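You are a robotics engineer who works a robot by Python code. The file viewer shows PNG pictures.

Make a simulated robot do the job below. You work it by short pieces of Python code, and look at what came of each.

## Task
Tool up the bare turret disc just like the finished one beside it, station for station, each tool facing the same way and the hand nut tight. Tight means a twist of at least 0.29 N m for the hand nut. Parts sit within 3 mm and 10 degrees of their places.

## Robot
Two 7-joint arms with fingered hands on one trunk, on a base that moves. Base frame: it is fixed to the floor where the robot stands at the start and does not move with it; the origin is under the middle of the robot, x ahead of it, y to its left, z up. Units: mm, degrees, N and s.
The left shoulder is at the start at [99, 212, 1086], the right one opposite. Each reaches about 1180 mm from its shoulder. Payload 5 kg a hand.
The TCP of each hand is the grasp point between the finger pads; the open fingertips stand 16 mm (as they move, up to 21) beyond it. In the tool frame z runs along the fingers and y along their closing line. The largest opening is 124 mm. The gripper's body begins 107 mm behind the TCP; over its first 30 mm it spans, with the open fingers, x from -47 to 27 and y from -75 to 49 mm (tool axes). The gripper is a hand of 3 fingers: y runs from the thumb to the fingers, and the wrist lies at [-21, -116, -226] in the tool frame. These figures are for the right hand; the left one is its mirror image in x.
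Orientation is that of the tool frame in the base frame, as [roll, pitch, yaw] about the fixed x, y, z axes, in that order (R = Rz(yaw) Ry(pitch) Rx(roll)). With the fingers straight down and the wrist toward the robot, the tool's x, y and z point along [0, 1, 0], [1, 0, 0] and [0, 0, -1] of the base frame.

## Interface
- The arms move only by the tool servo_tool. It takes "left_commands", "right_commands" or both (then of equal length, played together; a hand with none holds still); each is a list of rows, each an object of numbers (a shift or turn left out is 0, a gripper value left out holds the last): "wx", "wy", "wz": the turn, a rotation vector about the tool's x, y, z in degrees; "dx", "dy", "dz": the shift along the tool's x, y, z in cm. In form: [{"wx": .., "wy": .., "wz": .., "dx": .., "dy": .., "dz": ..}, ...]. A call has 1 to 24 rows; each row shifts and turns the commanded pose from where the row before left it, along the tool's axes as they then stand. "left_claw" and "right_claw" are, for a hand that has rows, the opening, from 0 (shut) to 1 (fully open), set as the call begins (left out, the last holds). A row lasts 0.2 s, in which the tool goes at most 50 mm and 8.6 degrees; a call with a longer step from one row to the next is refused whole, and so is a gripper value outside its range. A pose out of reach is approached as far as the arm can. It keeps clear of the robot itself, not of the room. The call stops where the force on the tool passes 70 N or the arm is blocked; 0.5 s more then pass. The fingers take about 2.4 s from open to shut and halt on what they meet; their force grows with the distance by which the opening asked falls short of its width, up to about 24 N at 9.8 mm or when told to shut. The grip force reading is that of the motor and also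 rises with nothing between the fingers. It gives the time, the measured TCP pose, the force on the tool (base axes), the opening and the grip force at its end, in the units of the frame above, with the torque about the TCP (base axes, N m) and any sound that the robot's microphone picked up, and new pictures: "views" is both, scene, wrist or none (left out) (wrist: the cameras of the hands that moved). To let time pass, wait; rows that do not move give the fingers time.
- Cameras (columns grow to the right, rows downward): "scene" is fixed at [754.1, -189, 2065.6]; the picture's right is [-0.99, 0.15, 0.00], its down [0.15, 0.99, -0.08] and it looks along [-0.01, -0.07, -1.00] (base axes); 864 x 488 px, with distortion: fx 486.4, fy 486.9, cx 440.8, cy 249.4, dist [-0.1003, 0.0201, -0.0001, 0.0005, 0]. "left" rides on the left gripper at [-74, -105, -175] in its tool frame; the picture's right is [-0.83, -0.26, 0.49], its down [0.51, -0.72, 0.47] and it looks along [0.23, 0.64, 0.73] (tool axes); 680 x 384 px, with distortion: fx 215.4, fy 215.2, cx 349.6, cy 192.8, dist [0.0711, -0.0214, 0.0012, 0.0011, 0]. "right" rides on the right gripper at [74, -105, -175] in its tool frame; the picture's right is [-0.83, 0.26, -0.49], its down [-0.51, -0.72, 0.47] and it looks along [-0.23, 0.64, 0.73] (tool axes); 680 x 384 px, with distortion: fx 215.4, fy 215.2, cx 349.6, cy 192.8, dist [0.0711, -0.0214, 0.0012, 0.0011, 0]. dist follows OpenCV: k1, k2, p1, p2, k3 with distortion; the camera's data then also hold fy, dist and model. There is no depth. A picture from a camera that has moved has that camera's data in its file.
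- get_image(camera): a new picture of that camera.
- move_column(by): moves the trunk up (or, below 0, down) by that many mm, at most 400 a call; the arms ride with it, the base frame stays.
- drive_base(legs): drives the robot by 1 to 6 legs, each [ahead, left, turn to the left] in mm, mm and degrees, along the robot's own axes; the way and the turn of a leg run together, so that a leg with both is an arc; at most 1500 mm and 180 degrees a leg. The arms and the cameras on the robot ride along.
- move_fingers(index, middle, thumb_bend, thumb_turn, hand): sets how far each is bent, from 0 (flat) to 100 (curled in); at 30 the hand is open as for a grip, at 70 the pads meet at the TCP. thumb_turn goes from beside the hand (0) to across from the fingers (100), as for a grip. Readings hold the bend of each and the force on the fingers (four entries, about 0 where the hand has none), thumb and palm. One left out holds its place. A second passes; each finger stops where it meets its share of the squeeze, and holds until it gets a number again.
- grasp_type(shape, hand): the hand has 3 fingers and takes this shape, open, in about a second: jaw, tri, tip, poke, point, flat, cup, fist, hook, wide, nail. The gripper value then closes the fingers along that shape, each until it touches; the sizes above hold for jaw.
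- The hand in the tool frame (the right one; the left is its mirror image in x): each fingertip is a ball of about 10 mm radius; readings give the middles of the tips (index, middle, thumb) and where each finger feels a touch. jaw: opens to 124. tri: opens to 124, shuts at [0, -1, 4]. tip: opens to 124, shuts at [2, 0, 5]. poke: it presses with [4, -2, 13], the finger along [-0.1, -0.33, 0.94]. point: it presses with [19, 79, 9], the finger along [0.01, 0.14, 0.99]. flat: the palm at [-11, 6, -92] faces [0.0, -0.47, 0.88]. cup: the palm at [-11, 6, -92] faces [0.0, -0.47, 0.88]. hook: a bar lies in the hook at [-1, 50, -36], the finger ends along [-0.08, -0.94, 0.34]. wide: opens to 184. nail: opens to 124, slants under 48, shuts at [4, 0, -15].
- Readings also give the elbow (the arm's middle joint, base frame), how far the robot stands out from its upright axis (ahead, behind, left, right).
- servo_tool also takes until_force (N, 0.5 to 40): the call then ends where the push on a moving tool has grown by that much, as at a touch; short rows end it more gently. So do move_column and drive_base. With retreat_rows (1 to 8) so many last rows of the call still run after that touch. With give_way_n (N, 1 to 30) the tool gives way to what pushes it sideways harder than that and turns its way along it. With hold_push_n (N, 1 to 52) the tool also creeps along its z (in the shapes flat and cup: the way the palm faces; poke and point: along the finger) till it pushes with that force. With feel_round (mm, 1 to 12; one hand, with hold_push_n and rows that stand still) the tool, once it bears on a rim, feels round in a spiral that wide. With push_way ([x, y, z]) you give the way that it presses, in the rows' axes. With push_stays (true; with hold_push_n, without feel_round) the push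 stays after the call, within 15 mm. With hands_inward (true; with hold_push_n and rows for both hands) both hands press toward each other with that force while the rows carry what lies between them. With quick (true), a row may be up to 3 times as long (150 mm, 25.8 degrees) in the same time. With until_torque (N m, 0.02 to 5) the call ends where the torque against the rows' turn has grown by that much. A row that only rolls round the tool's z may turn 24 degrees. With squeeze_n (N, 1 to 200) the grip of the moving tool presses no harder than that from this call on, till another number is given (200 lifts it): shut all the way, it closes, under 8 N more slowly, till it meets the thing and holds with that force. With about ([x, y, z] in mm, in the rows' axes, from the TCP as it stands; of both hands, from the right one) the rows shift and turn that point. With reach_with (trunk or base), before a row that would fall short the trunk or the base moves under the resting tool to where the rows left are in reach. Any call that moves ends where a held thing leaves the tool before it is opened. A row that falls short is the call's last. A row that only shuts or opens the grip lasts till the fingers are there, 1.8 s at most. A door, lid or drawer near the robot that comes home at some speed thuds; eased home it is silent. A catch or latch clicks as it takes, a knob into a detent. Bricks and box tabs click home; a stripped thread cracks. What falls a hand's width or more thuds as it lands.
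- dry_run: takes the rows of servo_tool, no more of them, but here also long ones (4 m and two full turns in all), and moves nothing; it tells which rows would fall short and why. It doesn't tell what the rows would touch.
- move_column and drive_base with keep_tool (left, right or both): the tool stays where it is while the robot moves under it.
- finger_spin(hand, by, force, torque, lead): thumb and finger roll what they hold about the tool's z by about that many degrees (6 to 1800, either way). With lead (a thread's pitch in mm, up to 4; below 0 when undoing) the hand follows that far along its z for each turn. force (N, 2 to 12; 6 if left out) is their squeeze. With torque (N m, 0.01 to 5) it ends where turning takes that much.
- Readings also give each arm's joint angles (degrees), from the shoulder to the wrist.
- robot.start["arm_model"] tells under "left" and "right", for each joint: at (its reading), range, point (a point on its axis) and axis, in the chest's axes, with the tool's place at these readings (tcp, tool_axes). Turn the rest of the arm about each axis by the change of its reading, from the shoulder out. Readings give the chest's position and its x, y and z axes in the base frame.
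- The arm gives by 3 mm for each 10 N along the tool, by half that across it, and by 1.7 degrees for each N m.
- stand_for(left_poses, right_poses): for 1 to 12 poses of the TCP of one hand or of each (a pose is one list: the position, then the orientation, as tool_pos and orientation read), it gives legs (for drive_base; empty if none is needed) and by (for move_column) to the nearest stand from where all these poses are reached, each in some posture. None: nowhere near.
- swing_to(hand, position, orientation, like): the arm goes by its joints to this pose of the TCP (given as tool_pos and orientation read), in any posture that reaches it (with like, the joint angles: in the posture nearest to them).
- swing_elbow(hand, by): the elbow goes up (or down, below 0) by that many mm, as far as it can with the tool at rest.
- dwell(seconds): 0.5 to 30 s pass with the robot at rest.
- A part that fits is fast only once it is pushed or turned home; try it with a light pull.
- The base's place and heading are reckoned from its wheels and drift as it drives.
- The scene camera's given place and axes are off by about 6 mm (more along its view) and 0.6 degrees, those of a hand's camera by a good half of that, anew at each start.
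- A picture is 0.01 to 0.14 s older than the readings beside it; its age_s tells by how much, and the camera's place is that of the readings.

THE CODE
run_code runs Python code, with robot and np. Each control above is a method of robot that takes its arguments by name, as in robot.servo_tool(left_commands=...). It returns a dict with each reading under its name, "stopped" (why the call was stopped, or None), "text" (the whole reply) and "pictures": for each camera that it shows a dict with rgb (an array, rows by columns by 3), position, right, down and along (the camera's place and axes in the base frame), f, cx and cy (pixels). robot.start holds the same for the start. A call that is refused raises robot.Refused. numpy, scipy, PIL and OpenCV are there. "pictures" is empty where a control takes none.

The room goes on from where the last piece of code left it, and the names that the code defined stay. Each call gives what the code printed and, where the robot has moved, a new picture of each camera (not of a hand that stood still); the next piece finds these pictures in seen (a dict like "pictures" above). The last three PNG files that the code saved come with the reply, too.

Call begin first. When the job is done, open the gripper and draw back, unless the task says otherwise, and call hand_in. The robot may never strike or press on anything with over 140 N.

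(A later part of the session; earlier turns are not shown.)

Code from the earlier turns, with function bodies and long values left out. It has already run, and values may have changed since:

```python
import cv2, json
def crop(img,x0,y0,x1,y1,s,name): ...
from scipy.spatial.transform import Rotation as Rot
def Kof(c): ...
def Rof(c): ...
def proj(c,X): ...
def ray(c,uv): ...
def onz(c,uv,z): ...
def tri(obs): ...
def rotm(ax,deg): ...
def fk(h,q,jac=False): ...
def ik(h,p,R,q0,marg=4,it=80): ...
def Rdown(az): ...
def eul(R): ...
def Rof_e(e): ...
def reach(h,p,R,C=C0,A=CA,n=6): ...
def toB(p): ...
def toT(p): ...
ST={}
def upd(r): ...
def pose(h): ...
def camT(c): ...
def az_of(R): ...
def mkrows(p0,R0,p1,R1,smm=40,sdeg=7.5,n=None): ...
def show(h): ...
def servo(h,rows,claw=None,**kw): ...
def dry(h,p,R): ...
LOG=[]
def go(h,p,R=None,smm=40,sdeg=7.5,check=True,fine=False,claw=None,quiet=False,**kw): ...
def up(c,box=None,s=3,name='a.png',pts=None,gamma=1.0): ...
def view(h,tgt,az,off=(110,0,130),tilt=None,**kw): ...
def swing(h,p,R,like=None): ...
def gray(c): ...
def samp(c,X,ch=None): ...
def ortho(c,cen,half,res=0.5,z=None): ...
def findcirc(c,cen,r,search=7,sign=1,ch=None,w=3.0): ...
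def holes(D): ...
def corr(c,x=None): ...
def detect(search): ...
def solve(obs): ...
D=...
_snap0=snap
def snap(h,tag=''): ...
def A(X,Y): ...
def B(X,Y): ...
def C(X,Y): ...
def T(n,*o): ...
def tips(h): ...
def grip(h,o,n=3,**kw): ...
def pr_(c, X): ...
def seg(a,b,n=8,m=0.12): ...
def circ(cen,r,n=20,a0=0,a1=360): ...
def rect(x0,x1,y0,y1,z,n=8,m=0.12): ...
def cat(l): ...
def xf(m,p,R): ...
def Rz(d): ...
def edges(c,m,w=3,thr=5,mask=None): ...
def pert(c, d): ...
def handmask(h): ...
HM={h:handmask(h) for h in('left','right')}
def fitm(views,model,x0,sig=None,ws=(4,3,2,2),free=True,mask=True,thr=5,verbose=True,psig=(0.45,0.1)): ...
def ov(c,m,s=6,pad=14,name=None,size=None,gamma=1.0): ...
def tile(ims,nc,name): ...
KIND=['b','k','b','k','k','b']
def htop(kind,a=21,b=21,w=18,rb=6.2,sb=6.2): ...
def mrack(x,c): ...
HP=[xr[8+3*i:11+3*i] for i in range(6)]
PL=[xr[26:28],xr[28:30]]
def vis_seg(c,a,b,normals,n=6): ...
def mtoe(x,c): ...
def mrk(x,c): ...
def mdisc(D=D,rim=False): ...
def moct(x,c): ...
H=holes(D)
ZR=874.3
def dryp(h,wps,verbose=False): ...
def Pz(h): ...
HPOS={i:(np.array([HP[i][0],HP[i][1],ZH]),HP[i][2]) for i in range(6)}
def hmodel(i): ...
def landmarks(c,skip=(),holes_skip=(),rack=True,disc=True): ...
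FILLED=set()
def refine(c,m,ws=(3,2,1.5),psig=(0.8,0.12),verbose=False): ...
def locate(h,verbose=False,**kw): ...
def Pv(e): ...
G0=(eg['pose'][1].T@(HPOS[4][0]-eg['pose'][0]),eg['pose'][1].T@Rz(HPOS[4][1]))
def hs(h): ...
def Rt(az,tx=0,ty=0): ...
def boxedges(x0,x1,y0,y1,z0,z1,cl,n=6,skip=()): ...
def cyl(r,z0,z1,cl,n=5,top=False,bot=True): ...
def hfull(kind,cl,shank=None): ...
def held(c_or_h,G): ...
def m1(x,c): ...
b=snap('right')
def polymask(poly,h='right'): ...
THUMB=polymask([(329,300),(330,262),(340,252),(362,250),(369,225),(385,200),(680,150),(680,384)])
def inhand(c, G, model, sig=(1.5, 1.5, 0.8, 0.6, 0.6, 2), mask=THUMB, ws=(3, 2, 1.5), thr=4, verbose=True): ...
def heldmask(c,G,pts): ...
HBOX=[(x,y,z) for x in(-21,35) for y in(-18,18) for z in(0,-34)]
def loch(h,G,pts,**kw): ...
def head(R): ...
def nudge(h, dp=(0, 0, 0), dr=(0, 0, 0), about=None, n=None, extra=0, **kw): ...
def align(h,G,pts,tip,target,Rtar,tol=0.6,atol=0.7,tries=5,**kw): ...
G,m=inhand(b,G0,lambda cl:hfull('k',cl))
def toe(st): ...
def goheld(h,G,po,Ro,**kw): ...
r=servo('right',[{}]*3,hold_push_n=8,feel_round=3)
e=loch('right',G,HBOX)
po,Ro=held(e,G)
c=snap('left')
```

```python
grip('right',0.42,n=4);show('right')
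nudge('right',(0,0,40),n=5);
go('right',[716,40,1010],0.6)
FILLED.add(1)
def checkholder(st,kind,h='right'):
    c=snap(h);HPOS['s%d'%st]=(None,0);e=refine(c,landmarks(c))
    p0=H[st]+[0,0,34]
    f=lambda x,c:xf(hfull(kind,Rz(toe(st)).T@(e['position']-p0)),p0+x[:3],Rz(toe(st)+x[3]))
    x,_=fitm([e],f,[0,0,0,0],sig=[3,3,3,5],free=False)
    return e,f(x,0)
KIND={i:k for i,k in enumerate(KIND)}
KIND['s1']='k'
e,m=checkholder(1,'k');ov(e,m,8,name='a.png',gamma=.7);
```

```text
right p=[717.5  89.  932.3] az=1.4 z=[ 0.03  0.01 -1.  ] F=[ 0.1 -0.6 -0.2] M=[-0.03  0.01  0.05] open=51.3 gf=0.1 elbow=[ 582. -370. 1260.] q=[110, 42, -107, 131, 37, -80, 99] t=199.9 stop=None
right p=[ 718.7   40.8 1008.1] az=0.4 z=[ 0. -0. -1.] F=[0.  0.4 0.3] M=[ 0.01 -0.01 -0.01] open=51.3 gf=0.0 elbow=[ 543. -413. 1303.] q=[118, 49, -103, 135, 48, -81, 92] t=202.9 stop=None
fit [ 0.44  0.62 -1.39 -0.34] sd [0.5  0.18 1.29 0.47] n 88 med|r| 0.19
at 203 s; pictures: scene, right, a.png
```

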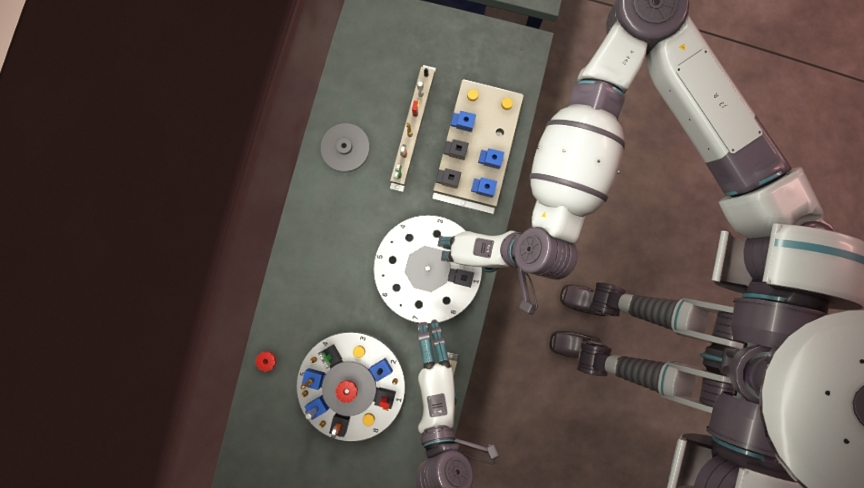

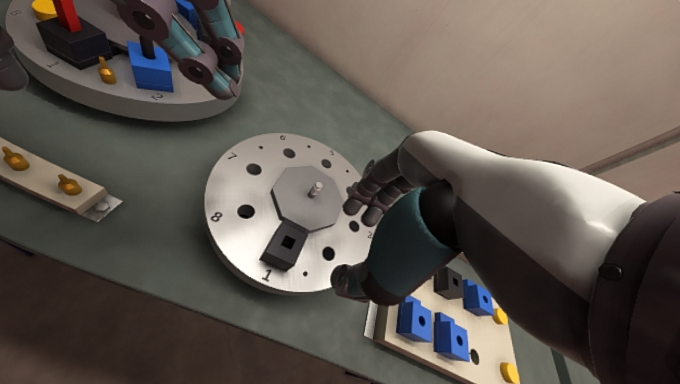

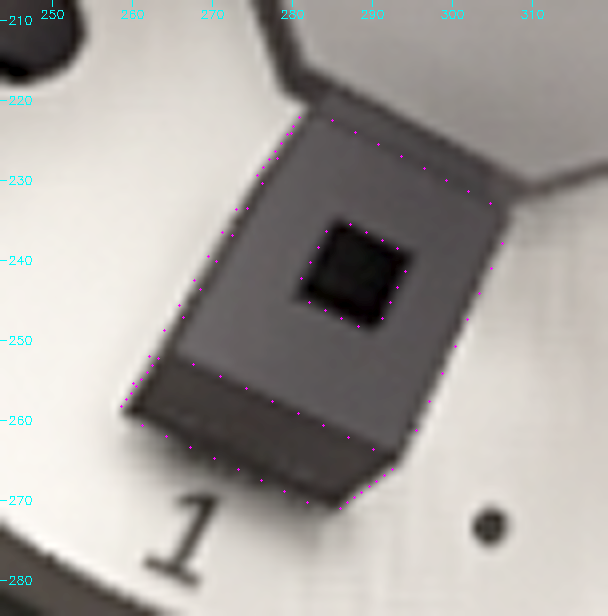

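```python
HPOS['s1']=(H[1]+[0,0,34],toe(1))
go('left',[700,420,1090],Rt(-50,-15))
ZT=1015
def turnto(h,p,az,az0=None):
    # straight move with the hand down, turning by the stated way (no wrap)
    p0,R0=pose(h);a0=az_of(R0) if az0 is None else az0
    n=int(np.ceil(abs(az-a0)/100)) or 1
    for k in range(1,n+1):
        go(h,p0+(np.array(p,float)-p0)*k/n,a0+(az-a0)*k/n,smm=30,quiet=k<n)
def pick_holder(i,rel):
    h='right';p,t=HPOS[i];az=t+rel
    radial=rel%180==0
    cen=p+Rz(t)@[-0.5,0,0]+Rdown(az)@[0,0.3,0]
    turnto(h,[cen[0],cen[1],ZT],az)
    grip(h,0.44 if radial else 0.40,n=2)
    go(h,[cen[0],cen[1],932],az,smm=25,quiet=True)
    e=locate(h,skip=(i,),disc=False);err=np.r_[cen[:2],932]-e['pose'][0];print('  hover err',err.round(2),e['q'])
    r=nudge(h,err*[.7,.7,.7]+[0,0,-26.5],n=7,until_force=4)
    if r['stopped']:show(h);raise RuntimeError('touched on the way down')
    grip(h,0.0,n=5,squeeze_n=22);show(h);hs(h)
    c=snap(h);G=(c['pose'][1].T@(p-c['pose'][0]),c['pose'][1].T@Rz(t));c['mask']=heldmask(c,G,HBOX)
    e=refine(c,landmarks(c,skip=(i,),disc=False),verbose=True)
    G=(e['pose'][1].T@(p-e['pose'][0])+[0,0,0.6],e['pose'][1].T@Rz(t));print('  G',G[0].round(2))
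    r=servo(h,[{'dz':-0.3}]*11,until_force=14)
    if r['stopped']:show(h);raise RuntimeError('stuck on lifting')
    HPOS[i]=(None,0)
    p1,_=pose(h);go(h,[p1[0],p1[1],ZT],smm=20)
    return G
def hover_holder(G,st,kind,az):
    h='right';R=Rz(toe(st))@G[1].T
    turnto(h,[H[st][0],H[st][1],ZT],az_of(R)+360*round((az-az_of(R))/360))
    goheld(h,G,H[st]+[0,0,34+26+6],Rz(toe(st)),smm=15,quiet=True)
    b=snap(h);G,m=inhand(b,G,lambda cl:hfull(kind,cl),sig=(1,1,.6,.5,.5,1.5));print('  G',G[0].round(2))
    ov(b,m,10,size=70,gamma=.6,name='a.png')
    align(h,G,HBOX,(0,0,-60),H[st]+[0,0,5],Rz(toe(st)),tol=1.0,tries=4)
    return G
def height(G,st,h='right'):
    e=loch(h,G,HBOX);po,Ro=held(e,G);d=po-H[st];print('  top rel',d.round(2),'yaw',round((head(Ro)-toe(st)+180)%360-180,2),'tilt',np.degrees(Ro[:2,2]).round(2));return d[2]
def seat_holder(G,st):
    h='right'
    r=servo(h,[{'dz':0.15}]*24,until_force=6);show(h);z=height(G,st)
    if z>36:
        r=servo(h,[{}]*3,hold_push_n=8,feel_round=3);show(h);print(ST['text'].split('\n')[-2]);z=height(G,st)
    return z
def release_holder(st,kind,o):
    h='right';grip(h,o,n=4);r=nudge(h,(0,0,36),n=6,until_force=4)
    if r['stopped']:show(h);raise RuntimeError('caught on lifting')
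    p,R=pose(h);R=Rdown(az_of(R));go(h,np.r_[p[:2],ZT],R,smm=25,quiet=True)
    FILLED.add(st);KIND['s%d'%st]=kind
    e,m=checkholder(st,kind);ov(e,m,8,name='b.png',gamma=.7)
    HPOS['s%d'%st]=(H[st]+[0,0,34],toe(st))
G=pick_holder(0,0)
G=hover_holder(G,2,'b',45)
z=seat_holder(G,2)
```

```text
left p=[ 698.5  420.9 1089.7] az=-49.9 z=[ 0.17 -0.2  -0.96] F=[ 1.3 -0.4 -0.4] M=[ 0.04 -0.03  0.02] open=124.0 gf=0.1 elbow=[ 238.  817. 1301.] q=[137, 86, -117, 127, 104, -36, -18] t=204.4 stop=None
right p=[ 715.1 -143.5 1014.7] az=0.6 z=[-0.  0. -1.] F=[ 0.1 -0.2  0.9] M=[-0.05  0.02  0.01] open=51.5 gf=0.1 elbow=[ 360. -535. 1294.] q=[119, 76, -104, 136, 51, -68, 70] t=206.4 stop=None
  hover err [-0.18 -0.64  1.64] (1, 0.16)
right p=[ 714.5 -140.   906.2] az=-0.1 z=[ 0.    0.01 -1.  ] F=[0.7 0.5 0. ] M=[ 0.04 -0.03 -0.01] open=33.8 gf=22.0 elbow=[ 382. -529. 1266.] q=[110, 72, -110, 132, 35, -61, 79] t=212.9 stop=None
  fingers [11.6, 9.8, 0.0, 0.1, 21.0, 0.1] [[12.3, 26.1, 5.4], [-12.0, 25.8, 5.0], [-0.2, -29.1, 3.0]] [[11.6, 18.9, 4.9], [-13.3, 19.1, 5.0], [0.4, -22.3, 3.0]] | []
numpy/_core/fromnumeric.py:3860: RuntimeWarning: Mean of empty slice.
  return _methods._mean(a, axis=axis, dtype=dtype,
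numpy/_core/_methods.py:144: RuntimeWarning: invalid value encountered in scalar divide
  ret = ret.dtype.type(ret / rcount)
refine d [0. 0. 0. 0. 0. 0.] sd [0.8  0.8  0.8  0.12 0.12 0.12] (0, nan)
  G [-1.34  0.36 -1.51]
right p=[ 714.3 -140.1 1017. ] az=-0.1 z=[ 0.  0. -1.] F=[ 0.4 -0.1 -4.8] M=[ 0.02  0.02 -0.01] open=33.3 gf=22.1 elbow=[ 363. -534. 1296.] q=[119, 75, -104, 136, 51, -68, 71] t=216.6 stop=None
right p=[ 742.1   24.8 1014.2] az=45.4 z=[-0.01  0.   -1.  ] F=[ 0.1  0.1 -3.7] M=[-0.04  0.01 -0.03] open=33.1 gf=21.7 elbow=[ 487. -463. 1313.] q=[121, 58, -106, 126, 70, -47, 32] t=218.6 stop=None
fit [-1.81 -1.1  -0.15  0.02 -0.02 -0.47] sd [0.24 0.37 0.53 0.46 0.37 0.52] n 56 med|r| 0.18
  G [-3.14 -0.74 -1.66]
  align 0 err [-1.85 -0.05  2.05] rot [-0.05  0.11 -0.44] (160, 0.14)
  align 1 err [ 0.19  1.17 -1.27] rot [ 0.06  0.19 -0.45] (155, 0.14)
  align 2 err [ 0.45  0.6  -1.75] rot [-0.09  0.01  0.08] (157, 0.14)
right p=[740.4  27.8 960.2] az=44.8 z=[-0.  0. -1.] F=[ 0.2  0.4 -1.6] M=[0.02 0.03 0.01] open=32.9 gf=21.8 elbow=[ 494. -461. 1288.] q=[115, 57, -107, 125, 61, -45, 36] t=223.0 stop=stopped in row 7 (right hand): the force on the tool changed by as much as was asked; the commanded pose now lies on the row's line, as far along as the tool got
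  top rel [ 1.78 -1.11 59.69] yaw -0.07 tilt [-0.03 -0.12]
right p=[742.4  28.5 932.8] az=44.7 z=[ 0.01  0.   -1.  ] F=[ 0.1 -0.1 -2. ] M=[-0.    0.06  0.02] open=33.4 gf=22.4 elbow=[ 494. -460. 1271.] q=[111, 57, -106, 124, 56, -44, 38] t=229.1 stop=stopped in row 3 (right hand): it sank and bears again, or is held from two sides; the commanded pose is now the measured one
chest axes: [[0.8584, -0.3369, -0.3869], [0.3654, 0.9308, 0.0001], [0.3601, -0.1415, 0.9221]]
  top rel [ 3.46 -0.74 31.17] yaw -0.22 tilt [-0.73  0.04]
at 229 s; pictures: scene, right, left, a.png
```

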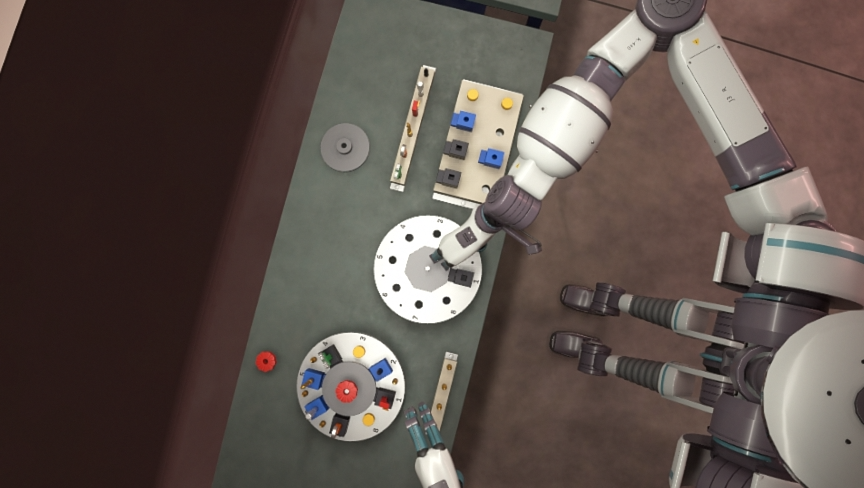

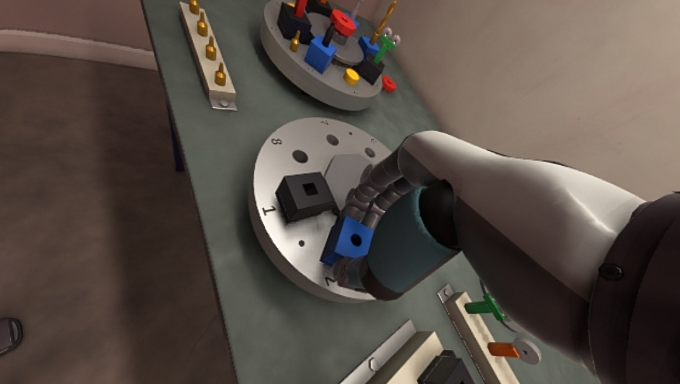

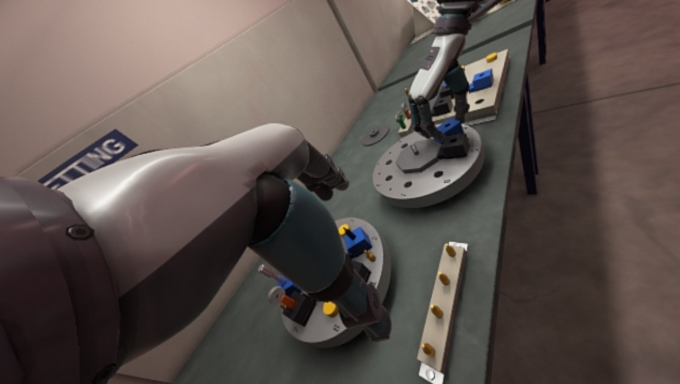

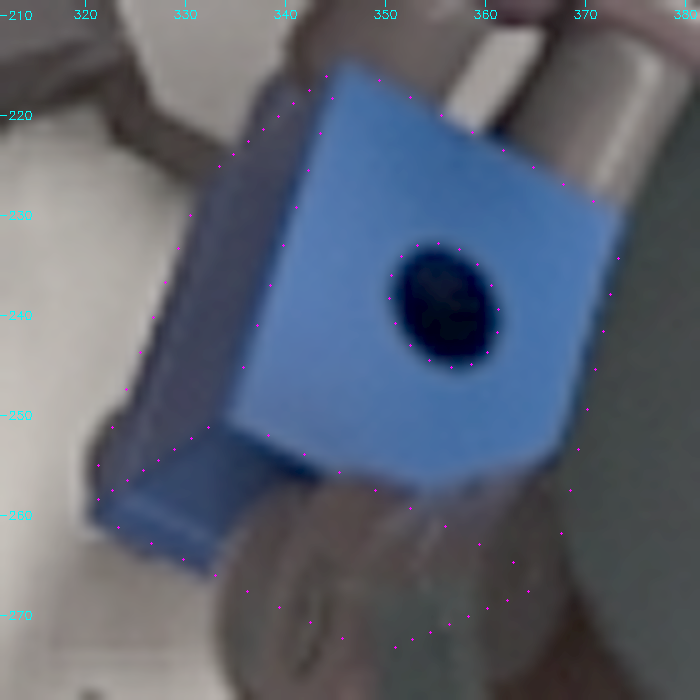

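```python
NOM={}
for h in('left','right'):
    ts=[];Rs=[]
    for c in LOG:
        if c['h']==h and 'raw' in c:
            p,R=c['pose'];ts.append(R.T@(c['raw'][0]-p));Rs.append(c['raw'][1]@R)
    ts=np.array(ts);print(h,np.median(ts,0),ts.std(0))
    NOM[h]=(np.array([74*(1 if h=='right' else -1),-105,-175.]),Rot.from_matrix(np.array(Rs)).mean().as_matrix(),np.median(ts,0))
    print(np.abs(np.degrees(Rot.from_matrix(np.array(Rs)@NOM[h][1].T).as_rotvec())).mean(0))
def snap(h,tag='',settle=True):
    if settle and h!='scene':upd(robot.dwell(seconds=0.5))
    c=_snap0(h,tag);gray(c)
    if h!='scene':
        R=Rof(c).T@NOM[h][1];c['pose']=(c['position']-R@NOM[h][2],R)
    c=corr(c);LOG[c['id']]=c;return c
b=snap('right');print(Pv(b),Pz('right'))
release_holder(2,'b',0.42)
```

```text
left [ -74.76 -104.41 -174.2 ] [1.07 1.27 0.64]
[0.05 0.05 0.04]
right [  73.02 -105.52 -175.19] [0.87 0.75 0.78]
[0.05 0.06 0.06]
[741.41  28.8  932.82  44.81   0.85   0.07] [742.36  28.47 932.8   44.7    0.71   0.14]
fit [ 0.67  0.34 -2.17  0.28] sd [0.62 0.16 1.45 0.54] n 74 med|r| 0.15
at 235 s; pictures: scene, right, b.png
```

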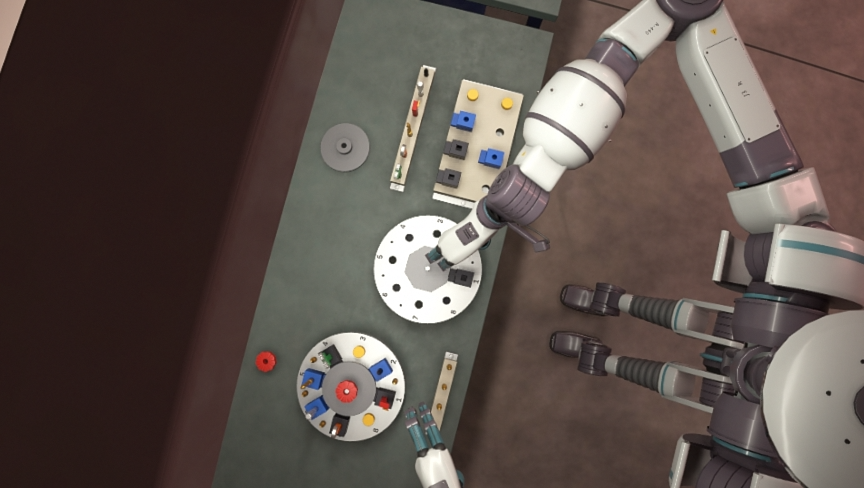

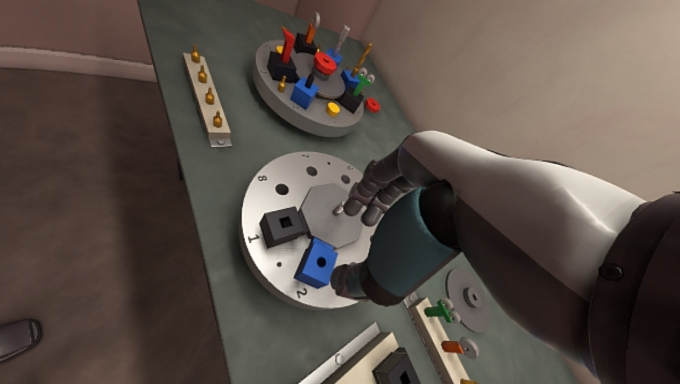

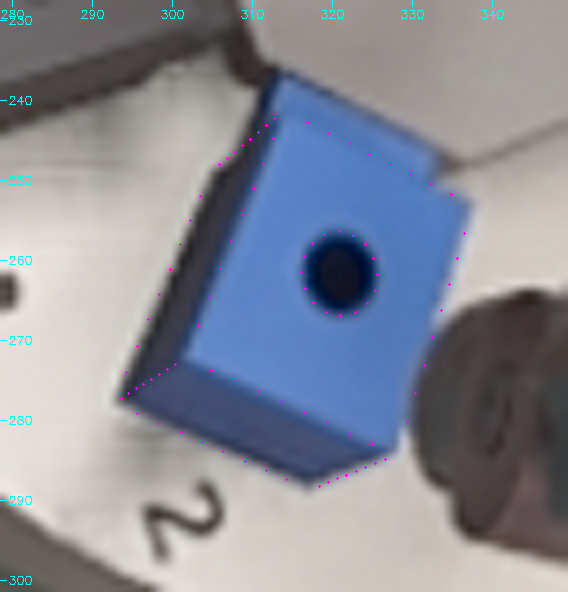

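```python
for s_ in (1,2):HPOS['s%d'%s_]=(H[s_]+[0,0,33],toe(s_))
_lm=landmarks
PLUGS={0:np.r_[PL[0],886.45],1:np.r_[PL[1],886.45]}
def landmarks(c,skip=(),holes_skip=(),rack=True,disc=True):
    l=[_lm(c,skip,holes_skip,rack,True)]
    if rack and not disc:
        m=[circ(p,13.8,16) for p in PLUGS.values() if p is not None]
        m+=[circ((HP[i][0],HP[i][1],ZR),9.9,14) for i in range(6) if HPOS[i][0] is None and i not in skip]
        m=cat(m);Y=(m[0]-c['position'])@Rof(c).T
        ok=(Y[:,2]>30)&(np.abs(Y[:,0])<1.5*Y[:,2])&(np.abs(Y[:,1])<.87*Y[:,2]);l.append((m[0][ok],m[1][ok]))
    return cat(l)
go('right',[780,-200,ZT+10],0)
G=pick_holder(5,-90)
G=hover_holder(G,5,'b',90)
```

```text
right p=[ 782.7 -203.8 1025. ] az=0.3 z=[ 0.    0.01 -1.  ] F=[ 0.6 -0.8 -0.2] M=[-0.01  0.01  0.01] open=50.7 gf=0.1 elbow=[ 353. -535. 1297.] q=[117, 76, -100, 124, 56, -62, 59] t=236.5 stop=None
right p=[ 804.7 -288.6 1013.9] az=-89.7 z=[ 0. -0. -1.] F=[0.2 0.1 0.3] M=[0.01 0.03 0.02] open=50.7 gf=0.1 elbow=[ 469. -481. 1294.] q=[117, 61, -100, 109, 64, -110, 136] t=239.4 stop=None
  hover err [-2.23  2.83  1.84] (64, 0.19)
right p=[ 804.5 -291.1  906.4] az=-89.5 z=[-0. -0. -1.] F=[-0.1 -0.5 -0.4] M=[ 0.01 -0.02  0.03] open=30.2 gf=22.3 elbow=[ 479. -468. 1258.] q=[108, 59, -104, 106, 59, -102, 139] t=245.7 stop=None
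  fingers [10.6, 9.4, 0.0, 0.0, 19.5, 0.1] [[12.4, 23.9, 4.4], [-13.2, 23.8, 4.8], [0.1, -27.0, 3.3]] [[12.2, 17.4, 5.3], [-13.0, 16.9, 4.8], [0.7, -18.0, 3.2]] | []
refine d [ 0.7   0.33 -0.89 -0.02 -0.04 -0.13] sd [0.26 0.11 0.41 0.12 0.11 0.08] (55, 0.16)
  G [ 1.6  -0.42 -1.99]
right p=[ 802.1 -288.8 1014.3] az=-89.6 z=[-0. -0. -1.] F=[ 0.3 -1.  -4.7] M=[ 0.    0.04 -0.01] open=30.3 gf=21.6 elbow=[ 462. -483. 1292.] q=[115, 61, -99, 109, 64, -111, 135] t=250.1 stop=None
right p=[ 890.6   92.  1015.2] az=90.3 z=[-0.01  0.01 -1.  ] F=[ 1.  -0.6 -4.4] M=[-0.   -0.04  0.02] open=28.1 gf=21.9 elbow=[ 602. -338. 1268.] q=[110, 37, -92, 86, 116, -59, -49] t=256.1 stop=None
fit [ 0.88 -0.81  0.27  0.26  0.09 -1.19] sd [0.23 0.35 0.51 0.44 0.4  0.55] n 60 med|r| 0.25
  G [ 2.48 -1.22 -1.72]
  align 0 err [ 1.29  3.08 -0.66] rot [ 0.21  0.03 -1.02] (269, 0.16)
  align 1 err [-0.12  0.32  0.63] rot [ 0.18 -0.01 -0.52] (266, 0.17)
at 260 s; pictures: scene, right, a.png
```

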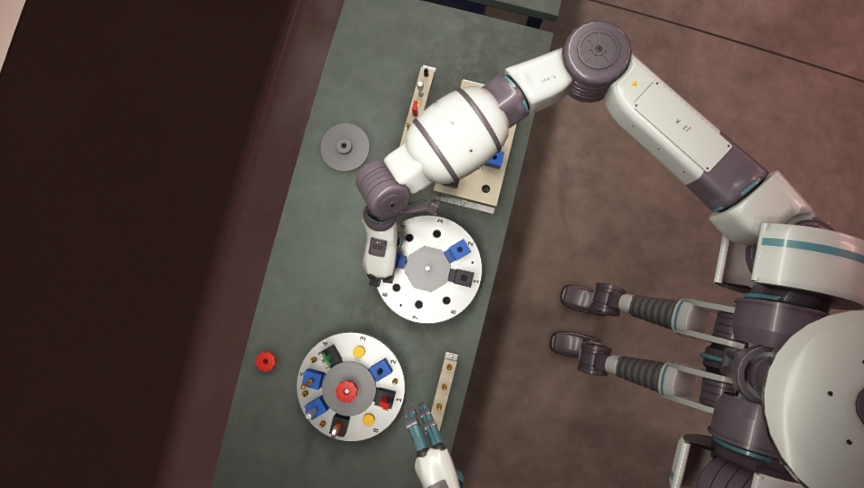

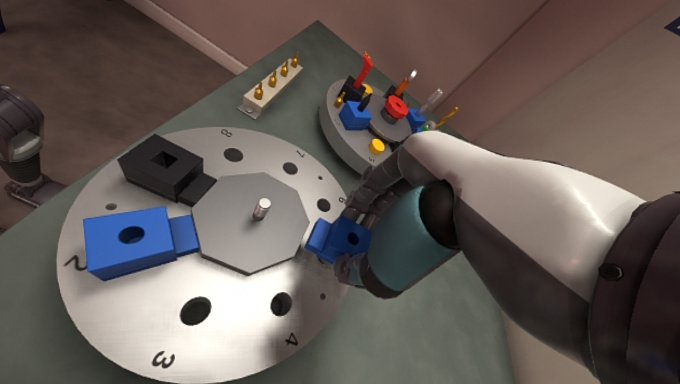

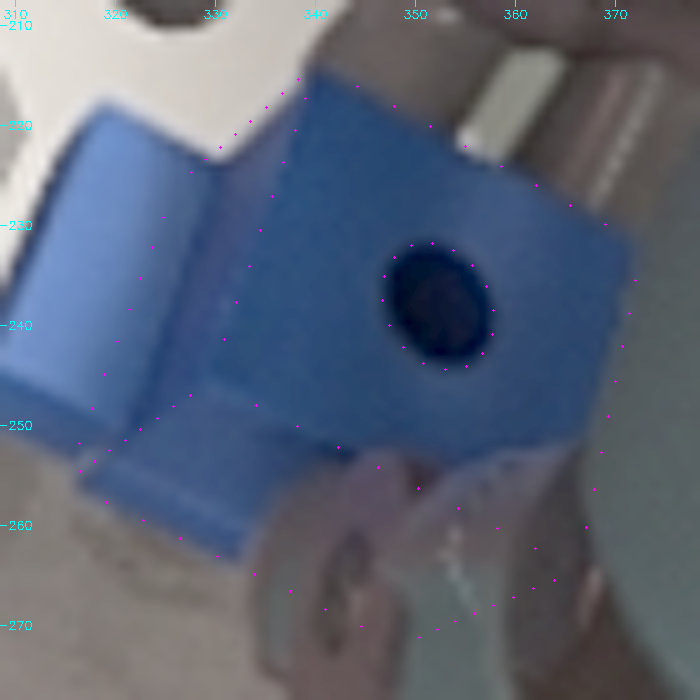

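```python
z=seat_holder(G,5)
if z<35.5: release_holder(5,'b',0.40)
```

```text
right p=[893.9  92.3 959.3] az=89.5 z=[ 0.01 -0.   -1.  ] F=[-1.  -0.5 -1.6] M=[-0.03 -0.03 -0.02] open=28.5 gf=21.7 elbow=[ 604. -337. 1243.] q=[107, 37, -93, 85, 114, -56, -50] t=261.5 stop=stopped in row 6 (right hand): the force on the tool changed by as much as was asked; the commanded pose now lies on the row's line, as far along as the tool got
  top rel [-0.08  0.75 60.21] yaw 0.51 tilt [0.02 0.19]
right p=[893.3  92.1 932.6] az=89.6 z=[-0.01  0.03 -1.  ] F=[-0.2  0.  -2.4] M=[-0.04 -0.03  0.  ] open=28.0 gf=21.7 elbow=[ 599. -334. 1219.] q=[103, 37, -92, 83, 114, -55, -52] t=266.6 stop=stopped in row 3 (right hand): it sank and bears again, or is held from two sides; the commanded pose is now the measured one
chest axes: [[0.859, -0.3372, -0.3852], [0.3654, 0.9308, 0.0], [0.3585, -0.1408, 0.9228]]
  top rel [-0.2   0.47 32.76] yaw 0.39 tilt [ 0.83 -1.41]
fit [-0.02  0.61 -1.24 -0.94] sd [0.41 0.58 1.45 0.73] n 71 med|r| 0.24
at 273 s; pictures: scene, right, b.png
```

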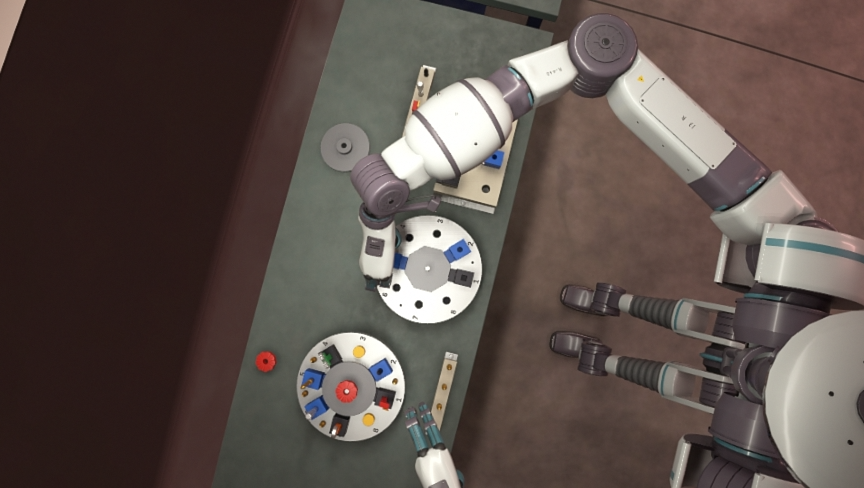

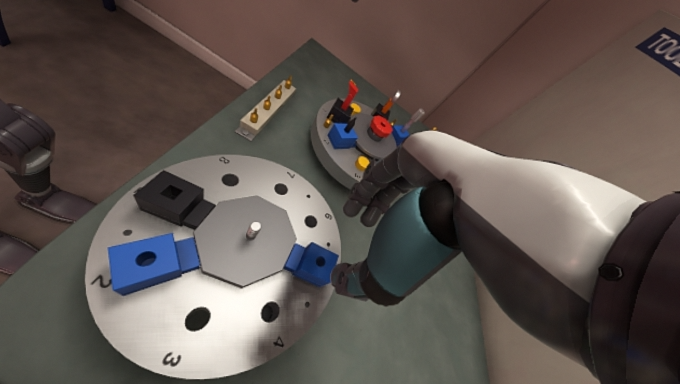

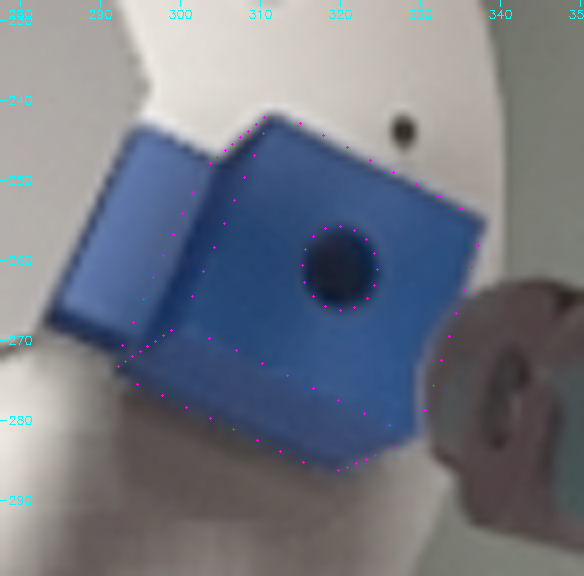

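```python
HPOS['s5']=(H[5]+[0,0,33],toe(5))
G=pick_holder(3,90)
G=hover_holder(G,7,'k',0)
z=seat_holder(G,7)
if z<35.5: release_holder(7,'k',0.40)
```

```text
right p=[ 806.  -215.9 1012.8] az=90.5 z=[ 0.01  0.01 -1.  ] F=[-0.2 -0.2 -0.1] M=[-0.   -0.02  0.  ] open=49.0 gf=0.0 elbow=[ 422. -507. 1267.] q=[107, 67, -88, 94, 122, -71, -70] t=276.4 stop=None
  hover err [-0.34  0.75  1.46] (367, 0.27)
right p=[ 807.7 -217.1  908.1] az=90.4 z=[-0. -0. -1.] F=[ 0.8 -1.6  0.5] M=[ 0.05  0.01 -0.02] open=50.0 gf=0.1 elbow=[ 429. -498. 1230.] q=[98, 65, -89, 90, 120, -64, -76] t=281.4 stop=stopped in row 7 (right hand): the force on the tool changed by as much as was asked; the commanded pose now lies on the row's line, as far along as the tool got
Traceback (most recent call last):
  File "code37", line 3, in <module>
    G=pick_holder(3,90)
  File "code33", line 20, in pick_holder
    if r['stopped']:show(h);raise RuntimeError('touched on the way down')
                            ^^^^^^^^^^^^^^^^^^^^^^^^^^^^^^^^^^^^^^^^^^^^^
RuntimeError: touched on the way down
at 281 s; pictures: scene, right
```

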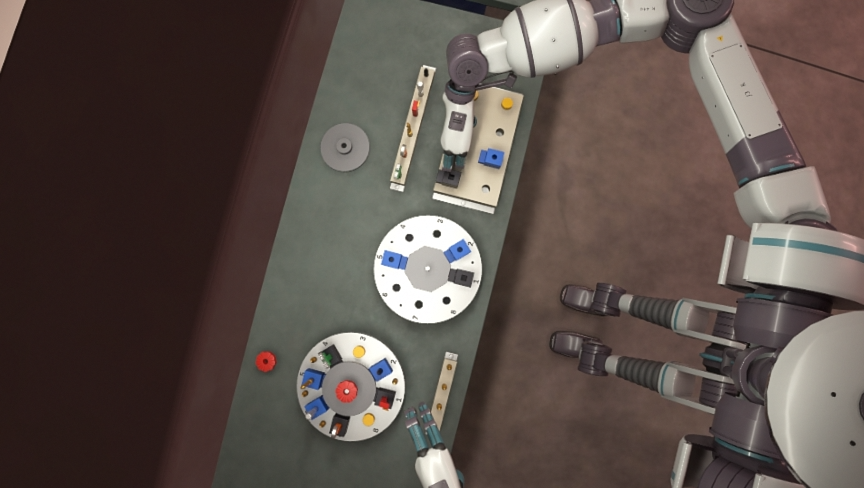

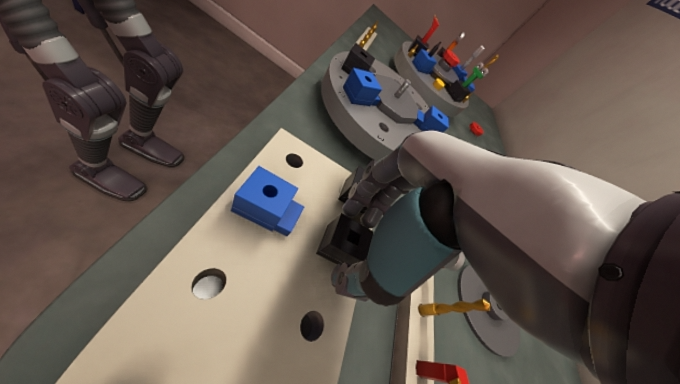

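```python
hs('right')
grip('right',0.34,n=3);show('right');hs('right')
r=nudge('right',(-0.7,0.3,-2.2),n=2,until_force=4);show('right')
def finish_pick(i):
    h='right';p,t=HPOS[i]
    grip(h,0.0,n=5,squeeze_n=22);show(h);hs(h)
    c=snap(h);G=(c['pose'][1].T@(p-c['pose'][0]),c['pose'][1].T@Rz(t));c['mask']=heldmask(c,G,HBOX)
    e=refine(c,landmarks(c,skip=(i,),disc=False),verbose=True)
    G=(e['pose'][1].T@(p-e['pose'][0])+[0,0,0.6],e['pose'][1].T@Rz(t));print('  G',G[0].round(2))
    r=servo(h,[{'dz':-0.3}]*11,until_force=14)
    if r['stopped']:show(h);raise RuntimeError('stuck on lifting')
    HPOS[i]=(None,0)
    p1,_=pose(h);go(h,[p1[0],p1[1],ZT],smm=20)
    return G
if not r['stopped']:
    G=finish_pick(3)
    G=hover_holder(G,7,'k',0)
```

```text
fingers [0.0, 1.4, 0.1, 0.1, 0.0, 0.0] [[11.2, 34.3, 5.0], [-13.6, 33.9, 4.6], [0.1, -36.2, 2.8]] [None, [-11.9, 57.8, -0.3], None] | ["stopped in row 7 (right hand): the force on the tool changed by as much as was asked; the commanded pose now lies on the row's line, as far along as the tool got"]
right p=[ 806.8 -214.4  908.6] az=90.6 z=[ 0. -0. -1.] F=[-0.4  0.   1. ] M=[0.   0.   0.01] open=41.8 gf=0.0 elbow=[ 429. -498. 1230.] q=[98, 65, -89, 91, 120, -64, -75] t=282.9 stop=None
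  fingers [0.0, 0.1, 0.0, 0.1, 0.1, 0.1] [[12.0, 30.9, 5.6], [-12.5, 31.4, 4.8], [0.1, -31.8, 4.5]] [None, [-11.9, 57.8, -0.3], None] | []
right p=[ 807.4 -215.9  906.6] az=90.3 z=[ 0. -0. -1.] F=[-0.4 -1.5  1. ] M=[ 0.05  0.   -0.04] open=41.2 gf=0.0 elbow=[ 434. -498. 1233.] q=[98, 65, -89, 91, 120, -64, -75] t=283.7 stop=None
right p=[ 806.6 -215.1  906.2] az=90.5 z=[ 0. -0. -1.] F=[ 0.1 -1.6  0.4] M=[ 0.06  0.01 -0.01] open=30.0 gf=21.9 elbow=[ 434. -498. 1233.] q=[98, 65, -89, 91, 120, -64, -75] t=285.5 stop=None
  fingers [10.9, 9.7, 0.0, 0.0, 21.0, 0.1] [[12.1, 24.9, 4.9], [-12.0, 24.6, 4.6], [-0.1, -24.8, 3.3]] [[12.2, 18.6, 4.4], [-11.8, 17.9, 4.3], [0.8, -17.3, 3.1]] | []
refine d [ 1.8  -0.86 -0.81  0.05  0.06 -0.19] sd [0.11 0.21 0.34 0.05 0.07 0.03] (386, 0.29)
  G [ 0.39 -0.33 -2.06]
right p=[ 805.4 -213.5 1014.6] az=90.4 z=[ 0. -0. -1.] F=[-0.3  0.4 -5.4] M=[-0.02 -0.02  0.01] open=30.5 gf=21.9 elbow=[ 422. -507. 1261.] q=[104, 67, -85, 94, 120, -72, -69] t=290.0 stop=None
right p=[ 803.7  173.1 1011.9] az=0.4 z=[-0.01 -0.01 -1.  ] F=[-0.7 -0.7 -4.6] M=[-0.01 -0.03 -0.01] open=30.5 gf=21.5 elbow=[ 629. -285. 1250.] q=[108, 30, -91, 116, 48, -87, 88] t=293.9 stop=None
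fit [-0.03  0.76 -0.22  0.01  0.33  1.1 ] sd [0.24 0.34 0.51 0.41 0.39 0.5 ] n 58 med|r| 0.17
  G [ 0.36  0.43 -2.27]
  align 0 err [-0.77 -2.11 -0.56] rot [-0.67  0.2   1.11] (158, 0.24)
  align 1 err [-0.64 -0.36 -1.3 ] rot [-0.25  0.39  0.16] (162, 0.22)
at 298 s; pictures: scene, right, a.png
```

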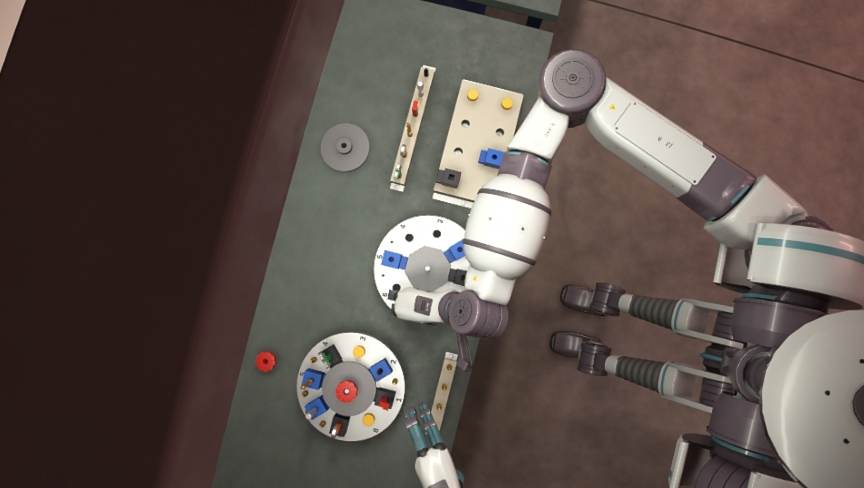

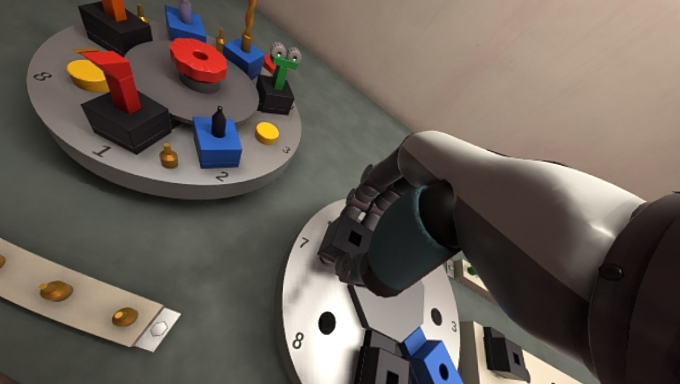

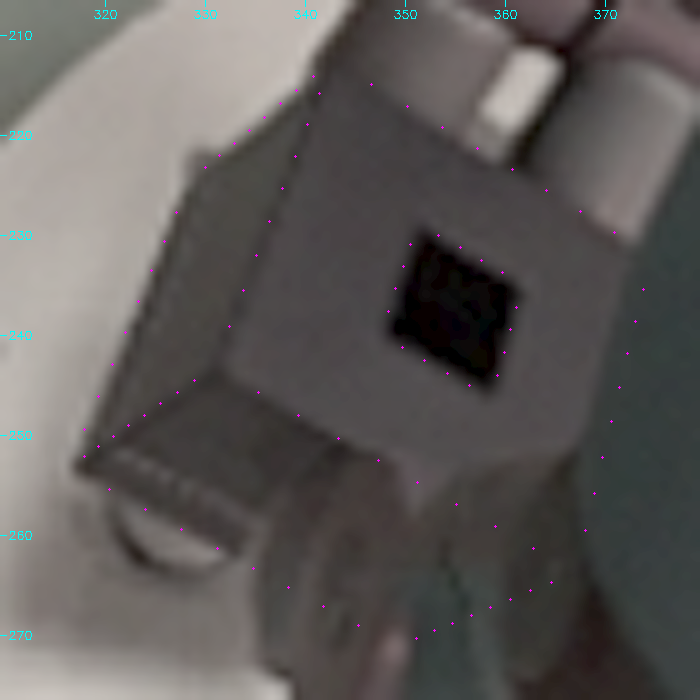

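```python
z=seat_holder(G,7)
if z<35.5:
    release_holder(7,'k',0.40);HPOS['s7']=(H[7]+[0,0,33],toe(7))
    G=pick_holder(1,0)
    G=hover_holder(G,4,'k',135)
```

```text
right p=[802.2 178.4 959.7] az=1.6 z=[ 0.01 -0.   -1.  ] F=[ 0.8  0.2 -1.2] M=[-0.01 -0.01  0.  ] open=30.6 gf=22.2 elbow=[ 626. -284. 1219.] q=[104, 30, -93, 115, 43, -85, 89] t=300.2 stop=stopped in row 8 (right hand): the force on the tool changed by as much as was asked; the commanded pose now lies on the row's line, as far along as the tool got
  top rel [ 0.17  0.67 59.9 ] yaw -0.13 tilt [-0.33 -0.26]
right p=[802.1 176.2 932.2] az=1.6 z=[-0.01 -0.01 -1.  ] F=[-1.  -0.2 -2.2] M=[ 0.02 -0.02  0.03] open=30.1 gf=21.9 elbow=[ 627. -284. 1200.] q=[102, 30, -94, 114, 41, -84, 88] t=306.6 stop=stopped in row 3 (right hand): it sank and bears again, or is held from two sides; the commanded pose is now the measured one
chest axes: [[0.8572, -0.3366, -0.3897], [0.3655, 0.9308, 0.0], [0.3627, -0.1424, 0.9209]]
  top rel [ 1.51 -0.82 32.15] yaw -0.12 tilt [0.6  0.33]
fit [ 0.58 -0.67 -1.71  0.35] sd [0.54 0.34 1.34 0.76] n 71 med|r| 0.12
right p=[ 805.3 -137.7 1016.3] az=0.6 z=[-0.    0.01 -1.  ] F=[-0.1 -0.1  0.2] M=[ 0.02 -0.01 -0.02] open=51.2 gf=0.1 elbow=[ 414. -507. 1258.] q=[106, 68, -87, 123, 53, -68, 63] t=315.1 stop=None
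  hover err [-1.79  1.92  1.72] (287, 0.3)
right p=[ 803.3 -141.3  905.2] az=0.6 z=[ 0. -0. -1.] F=[ 1.3 -0.8  0.5] M=[-0.01 -0.04  0.02] open=36.3 gf=21.8 elbow=[ 421. -503. 1223.] q=[97, 66, -92, 120, 41, -61, 68] t=321.5 stop=None
  fingers [10.8, 9.7, 0.0, 0.0, 19.0, 0.0] [[12.7, 27.7, 5.3], [-12.6, 27.3, 4.0], [-0.3, -28.2, 3.1]] [[13.1, 20.6, 5.2], [-12.9, 21.4, 4.6], [-0.2, -20.6, 3.0]] | []
refine d [-0.16  0.21 -1.68  0.27 -0.12 -0.02] sd [0.08 0.08 0.1  0.04 0.06 0.03] (269, 0.3)
  G [ 0.61  0.38 -3.28]
right p=[ 804.4 -142.4 1017. ] az=0.6 z=[ 0. -0. -1.] F=[ 0.1 -0.5 -5. ] M=[-0.07  0.04 -0.05] open=35.6 gf=21.7 elbow=[ 415. -511. 1264.] q=[107, 68, -88, 123, 54, -68, 63] t=327.6 stop=None
right p=[ 866.8   28.5 1013.7] az=135.0 z=[ 0. -0. -1.] F=[ 0.  -0.3 -3.7] M=[-0.02 -0.01  0.02] open=36.0 gf=21.9 elbow=[ 618. -314. 1234.] q=[106, 34, -83, 76, 120, -92, -91] t=332.9 stop=None
fit [ 0.45 -0.04  0.03 -0.04 -0.28  0.89] sd [0.23 0.37 0.52 0.45 0.37 0.48] n 56 med|r| 0.14
  G [ 1.06  0.34 -3.26]
  align 0 err [ 1.54  0.61 -0.8 ] rot [-0.17  0.35  0.65] (158, 0.13)
  align 1 err [ 1.5   1.05 -0.51] rot [-0.08 -0.04  0.13] (157, 0.13)
  align 2 err [ 0.1   1.   -0.83] rot [-0.02 -0.07  0.14] (159, 0.14)
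  align 3 err [-0.01  0.29 -0.07] rot [-0.06 -0.04 -0.28] (159, 0.15)
at 339 s; pictures: scene, right, b.png, a.png
```

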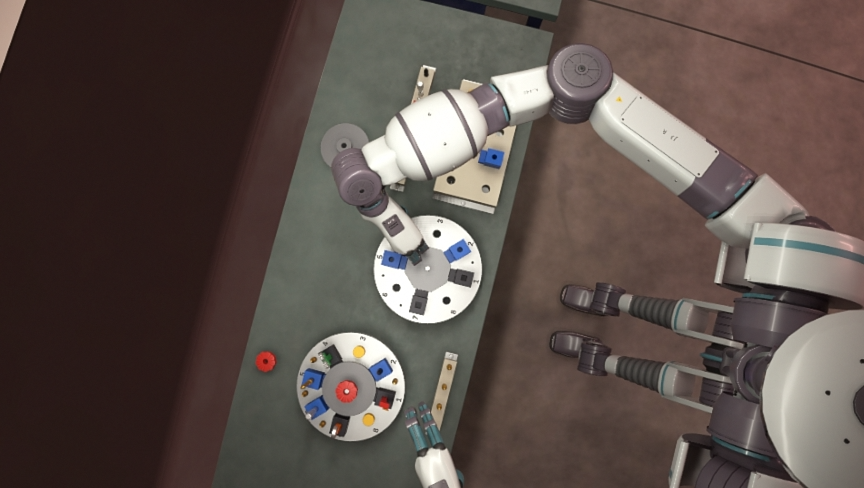

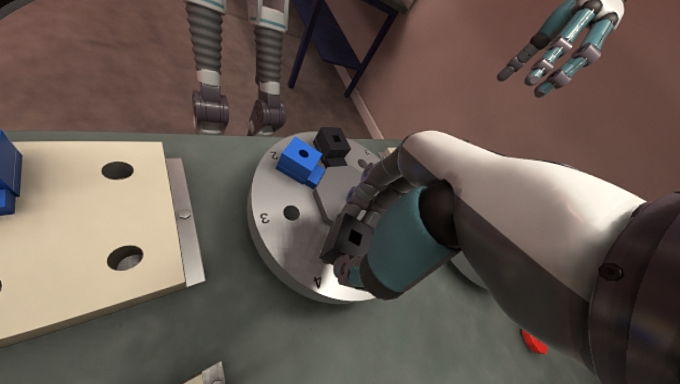

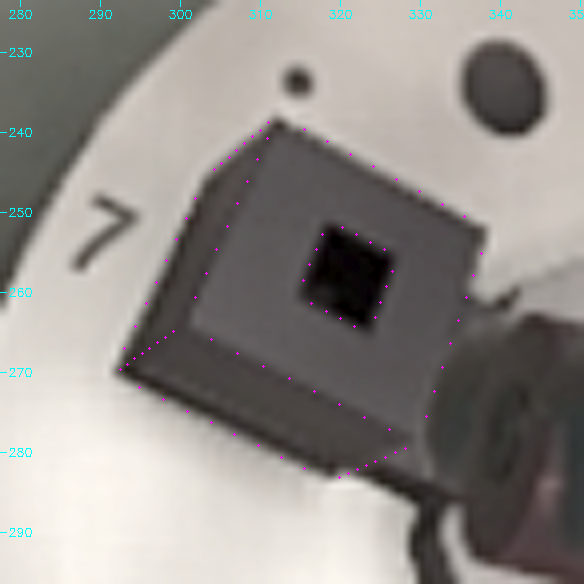

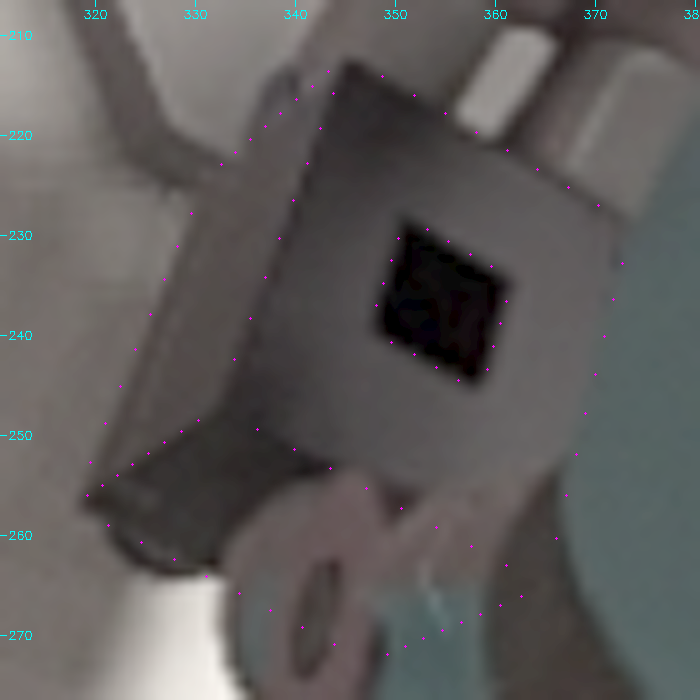

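```python
z=seat_holder(G,4)
if z<35.5:
    release_holder(4,'k',0.42);HPOS['s4']=(H[4]+[0,0,33],toe(4))
    u,v,_=HP[2];x,y,_=H[6]
    print(dryp('right',[((u,v,ZT),179.9),((u,v,904),179.9),((u,v,ZT),179.9),((x,y,ZT),45),((x,y,930),45)]))
    print(dryp('right',[((u,v,ZT),90),((u,v,904),90),((u,v,ZT),90),((x,y,ZT),-45),((x,y,930),-45)]))
```

```text
right p=[866.5  27.8 932.4] az=136.6 z=[-0.01 -0.   -1.  ] F=[-0.7 -0.1 -2.6] M=[-0.01  0.01 -0.02] open=36.3 gf=22.3 elbow=[ 617. -300. 1196.] q=[101, 32, -85, 73, 117, -90, -96] t=344.4 stop=stopped in row 24 (right hand): the force on the tool changed by as much as was asked; the commanded pose now lies on the row's line, as far along as the tool got
  top rel [-0.32  0.12 33.24] yaw 0.31 tilt [ 0.09 -0.06]
fit [-0.21  0.23 -0.16  1.02] sd [0.2  0.67 1.47 0.54] n 79 med|r| 0.26
every row is in reach
every row is in reach
at 351 s; pictures: scene, right, b.png
```

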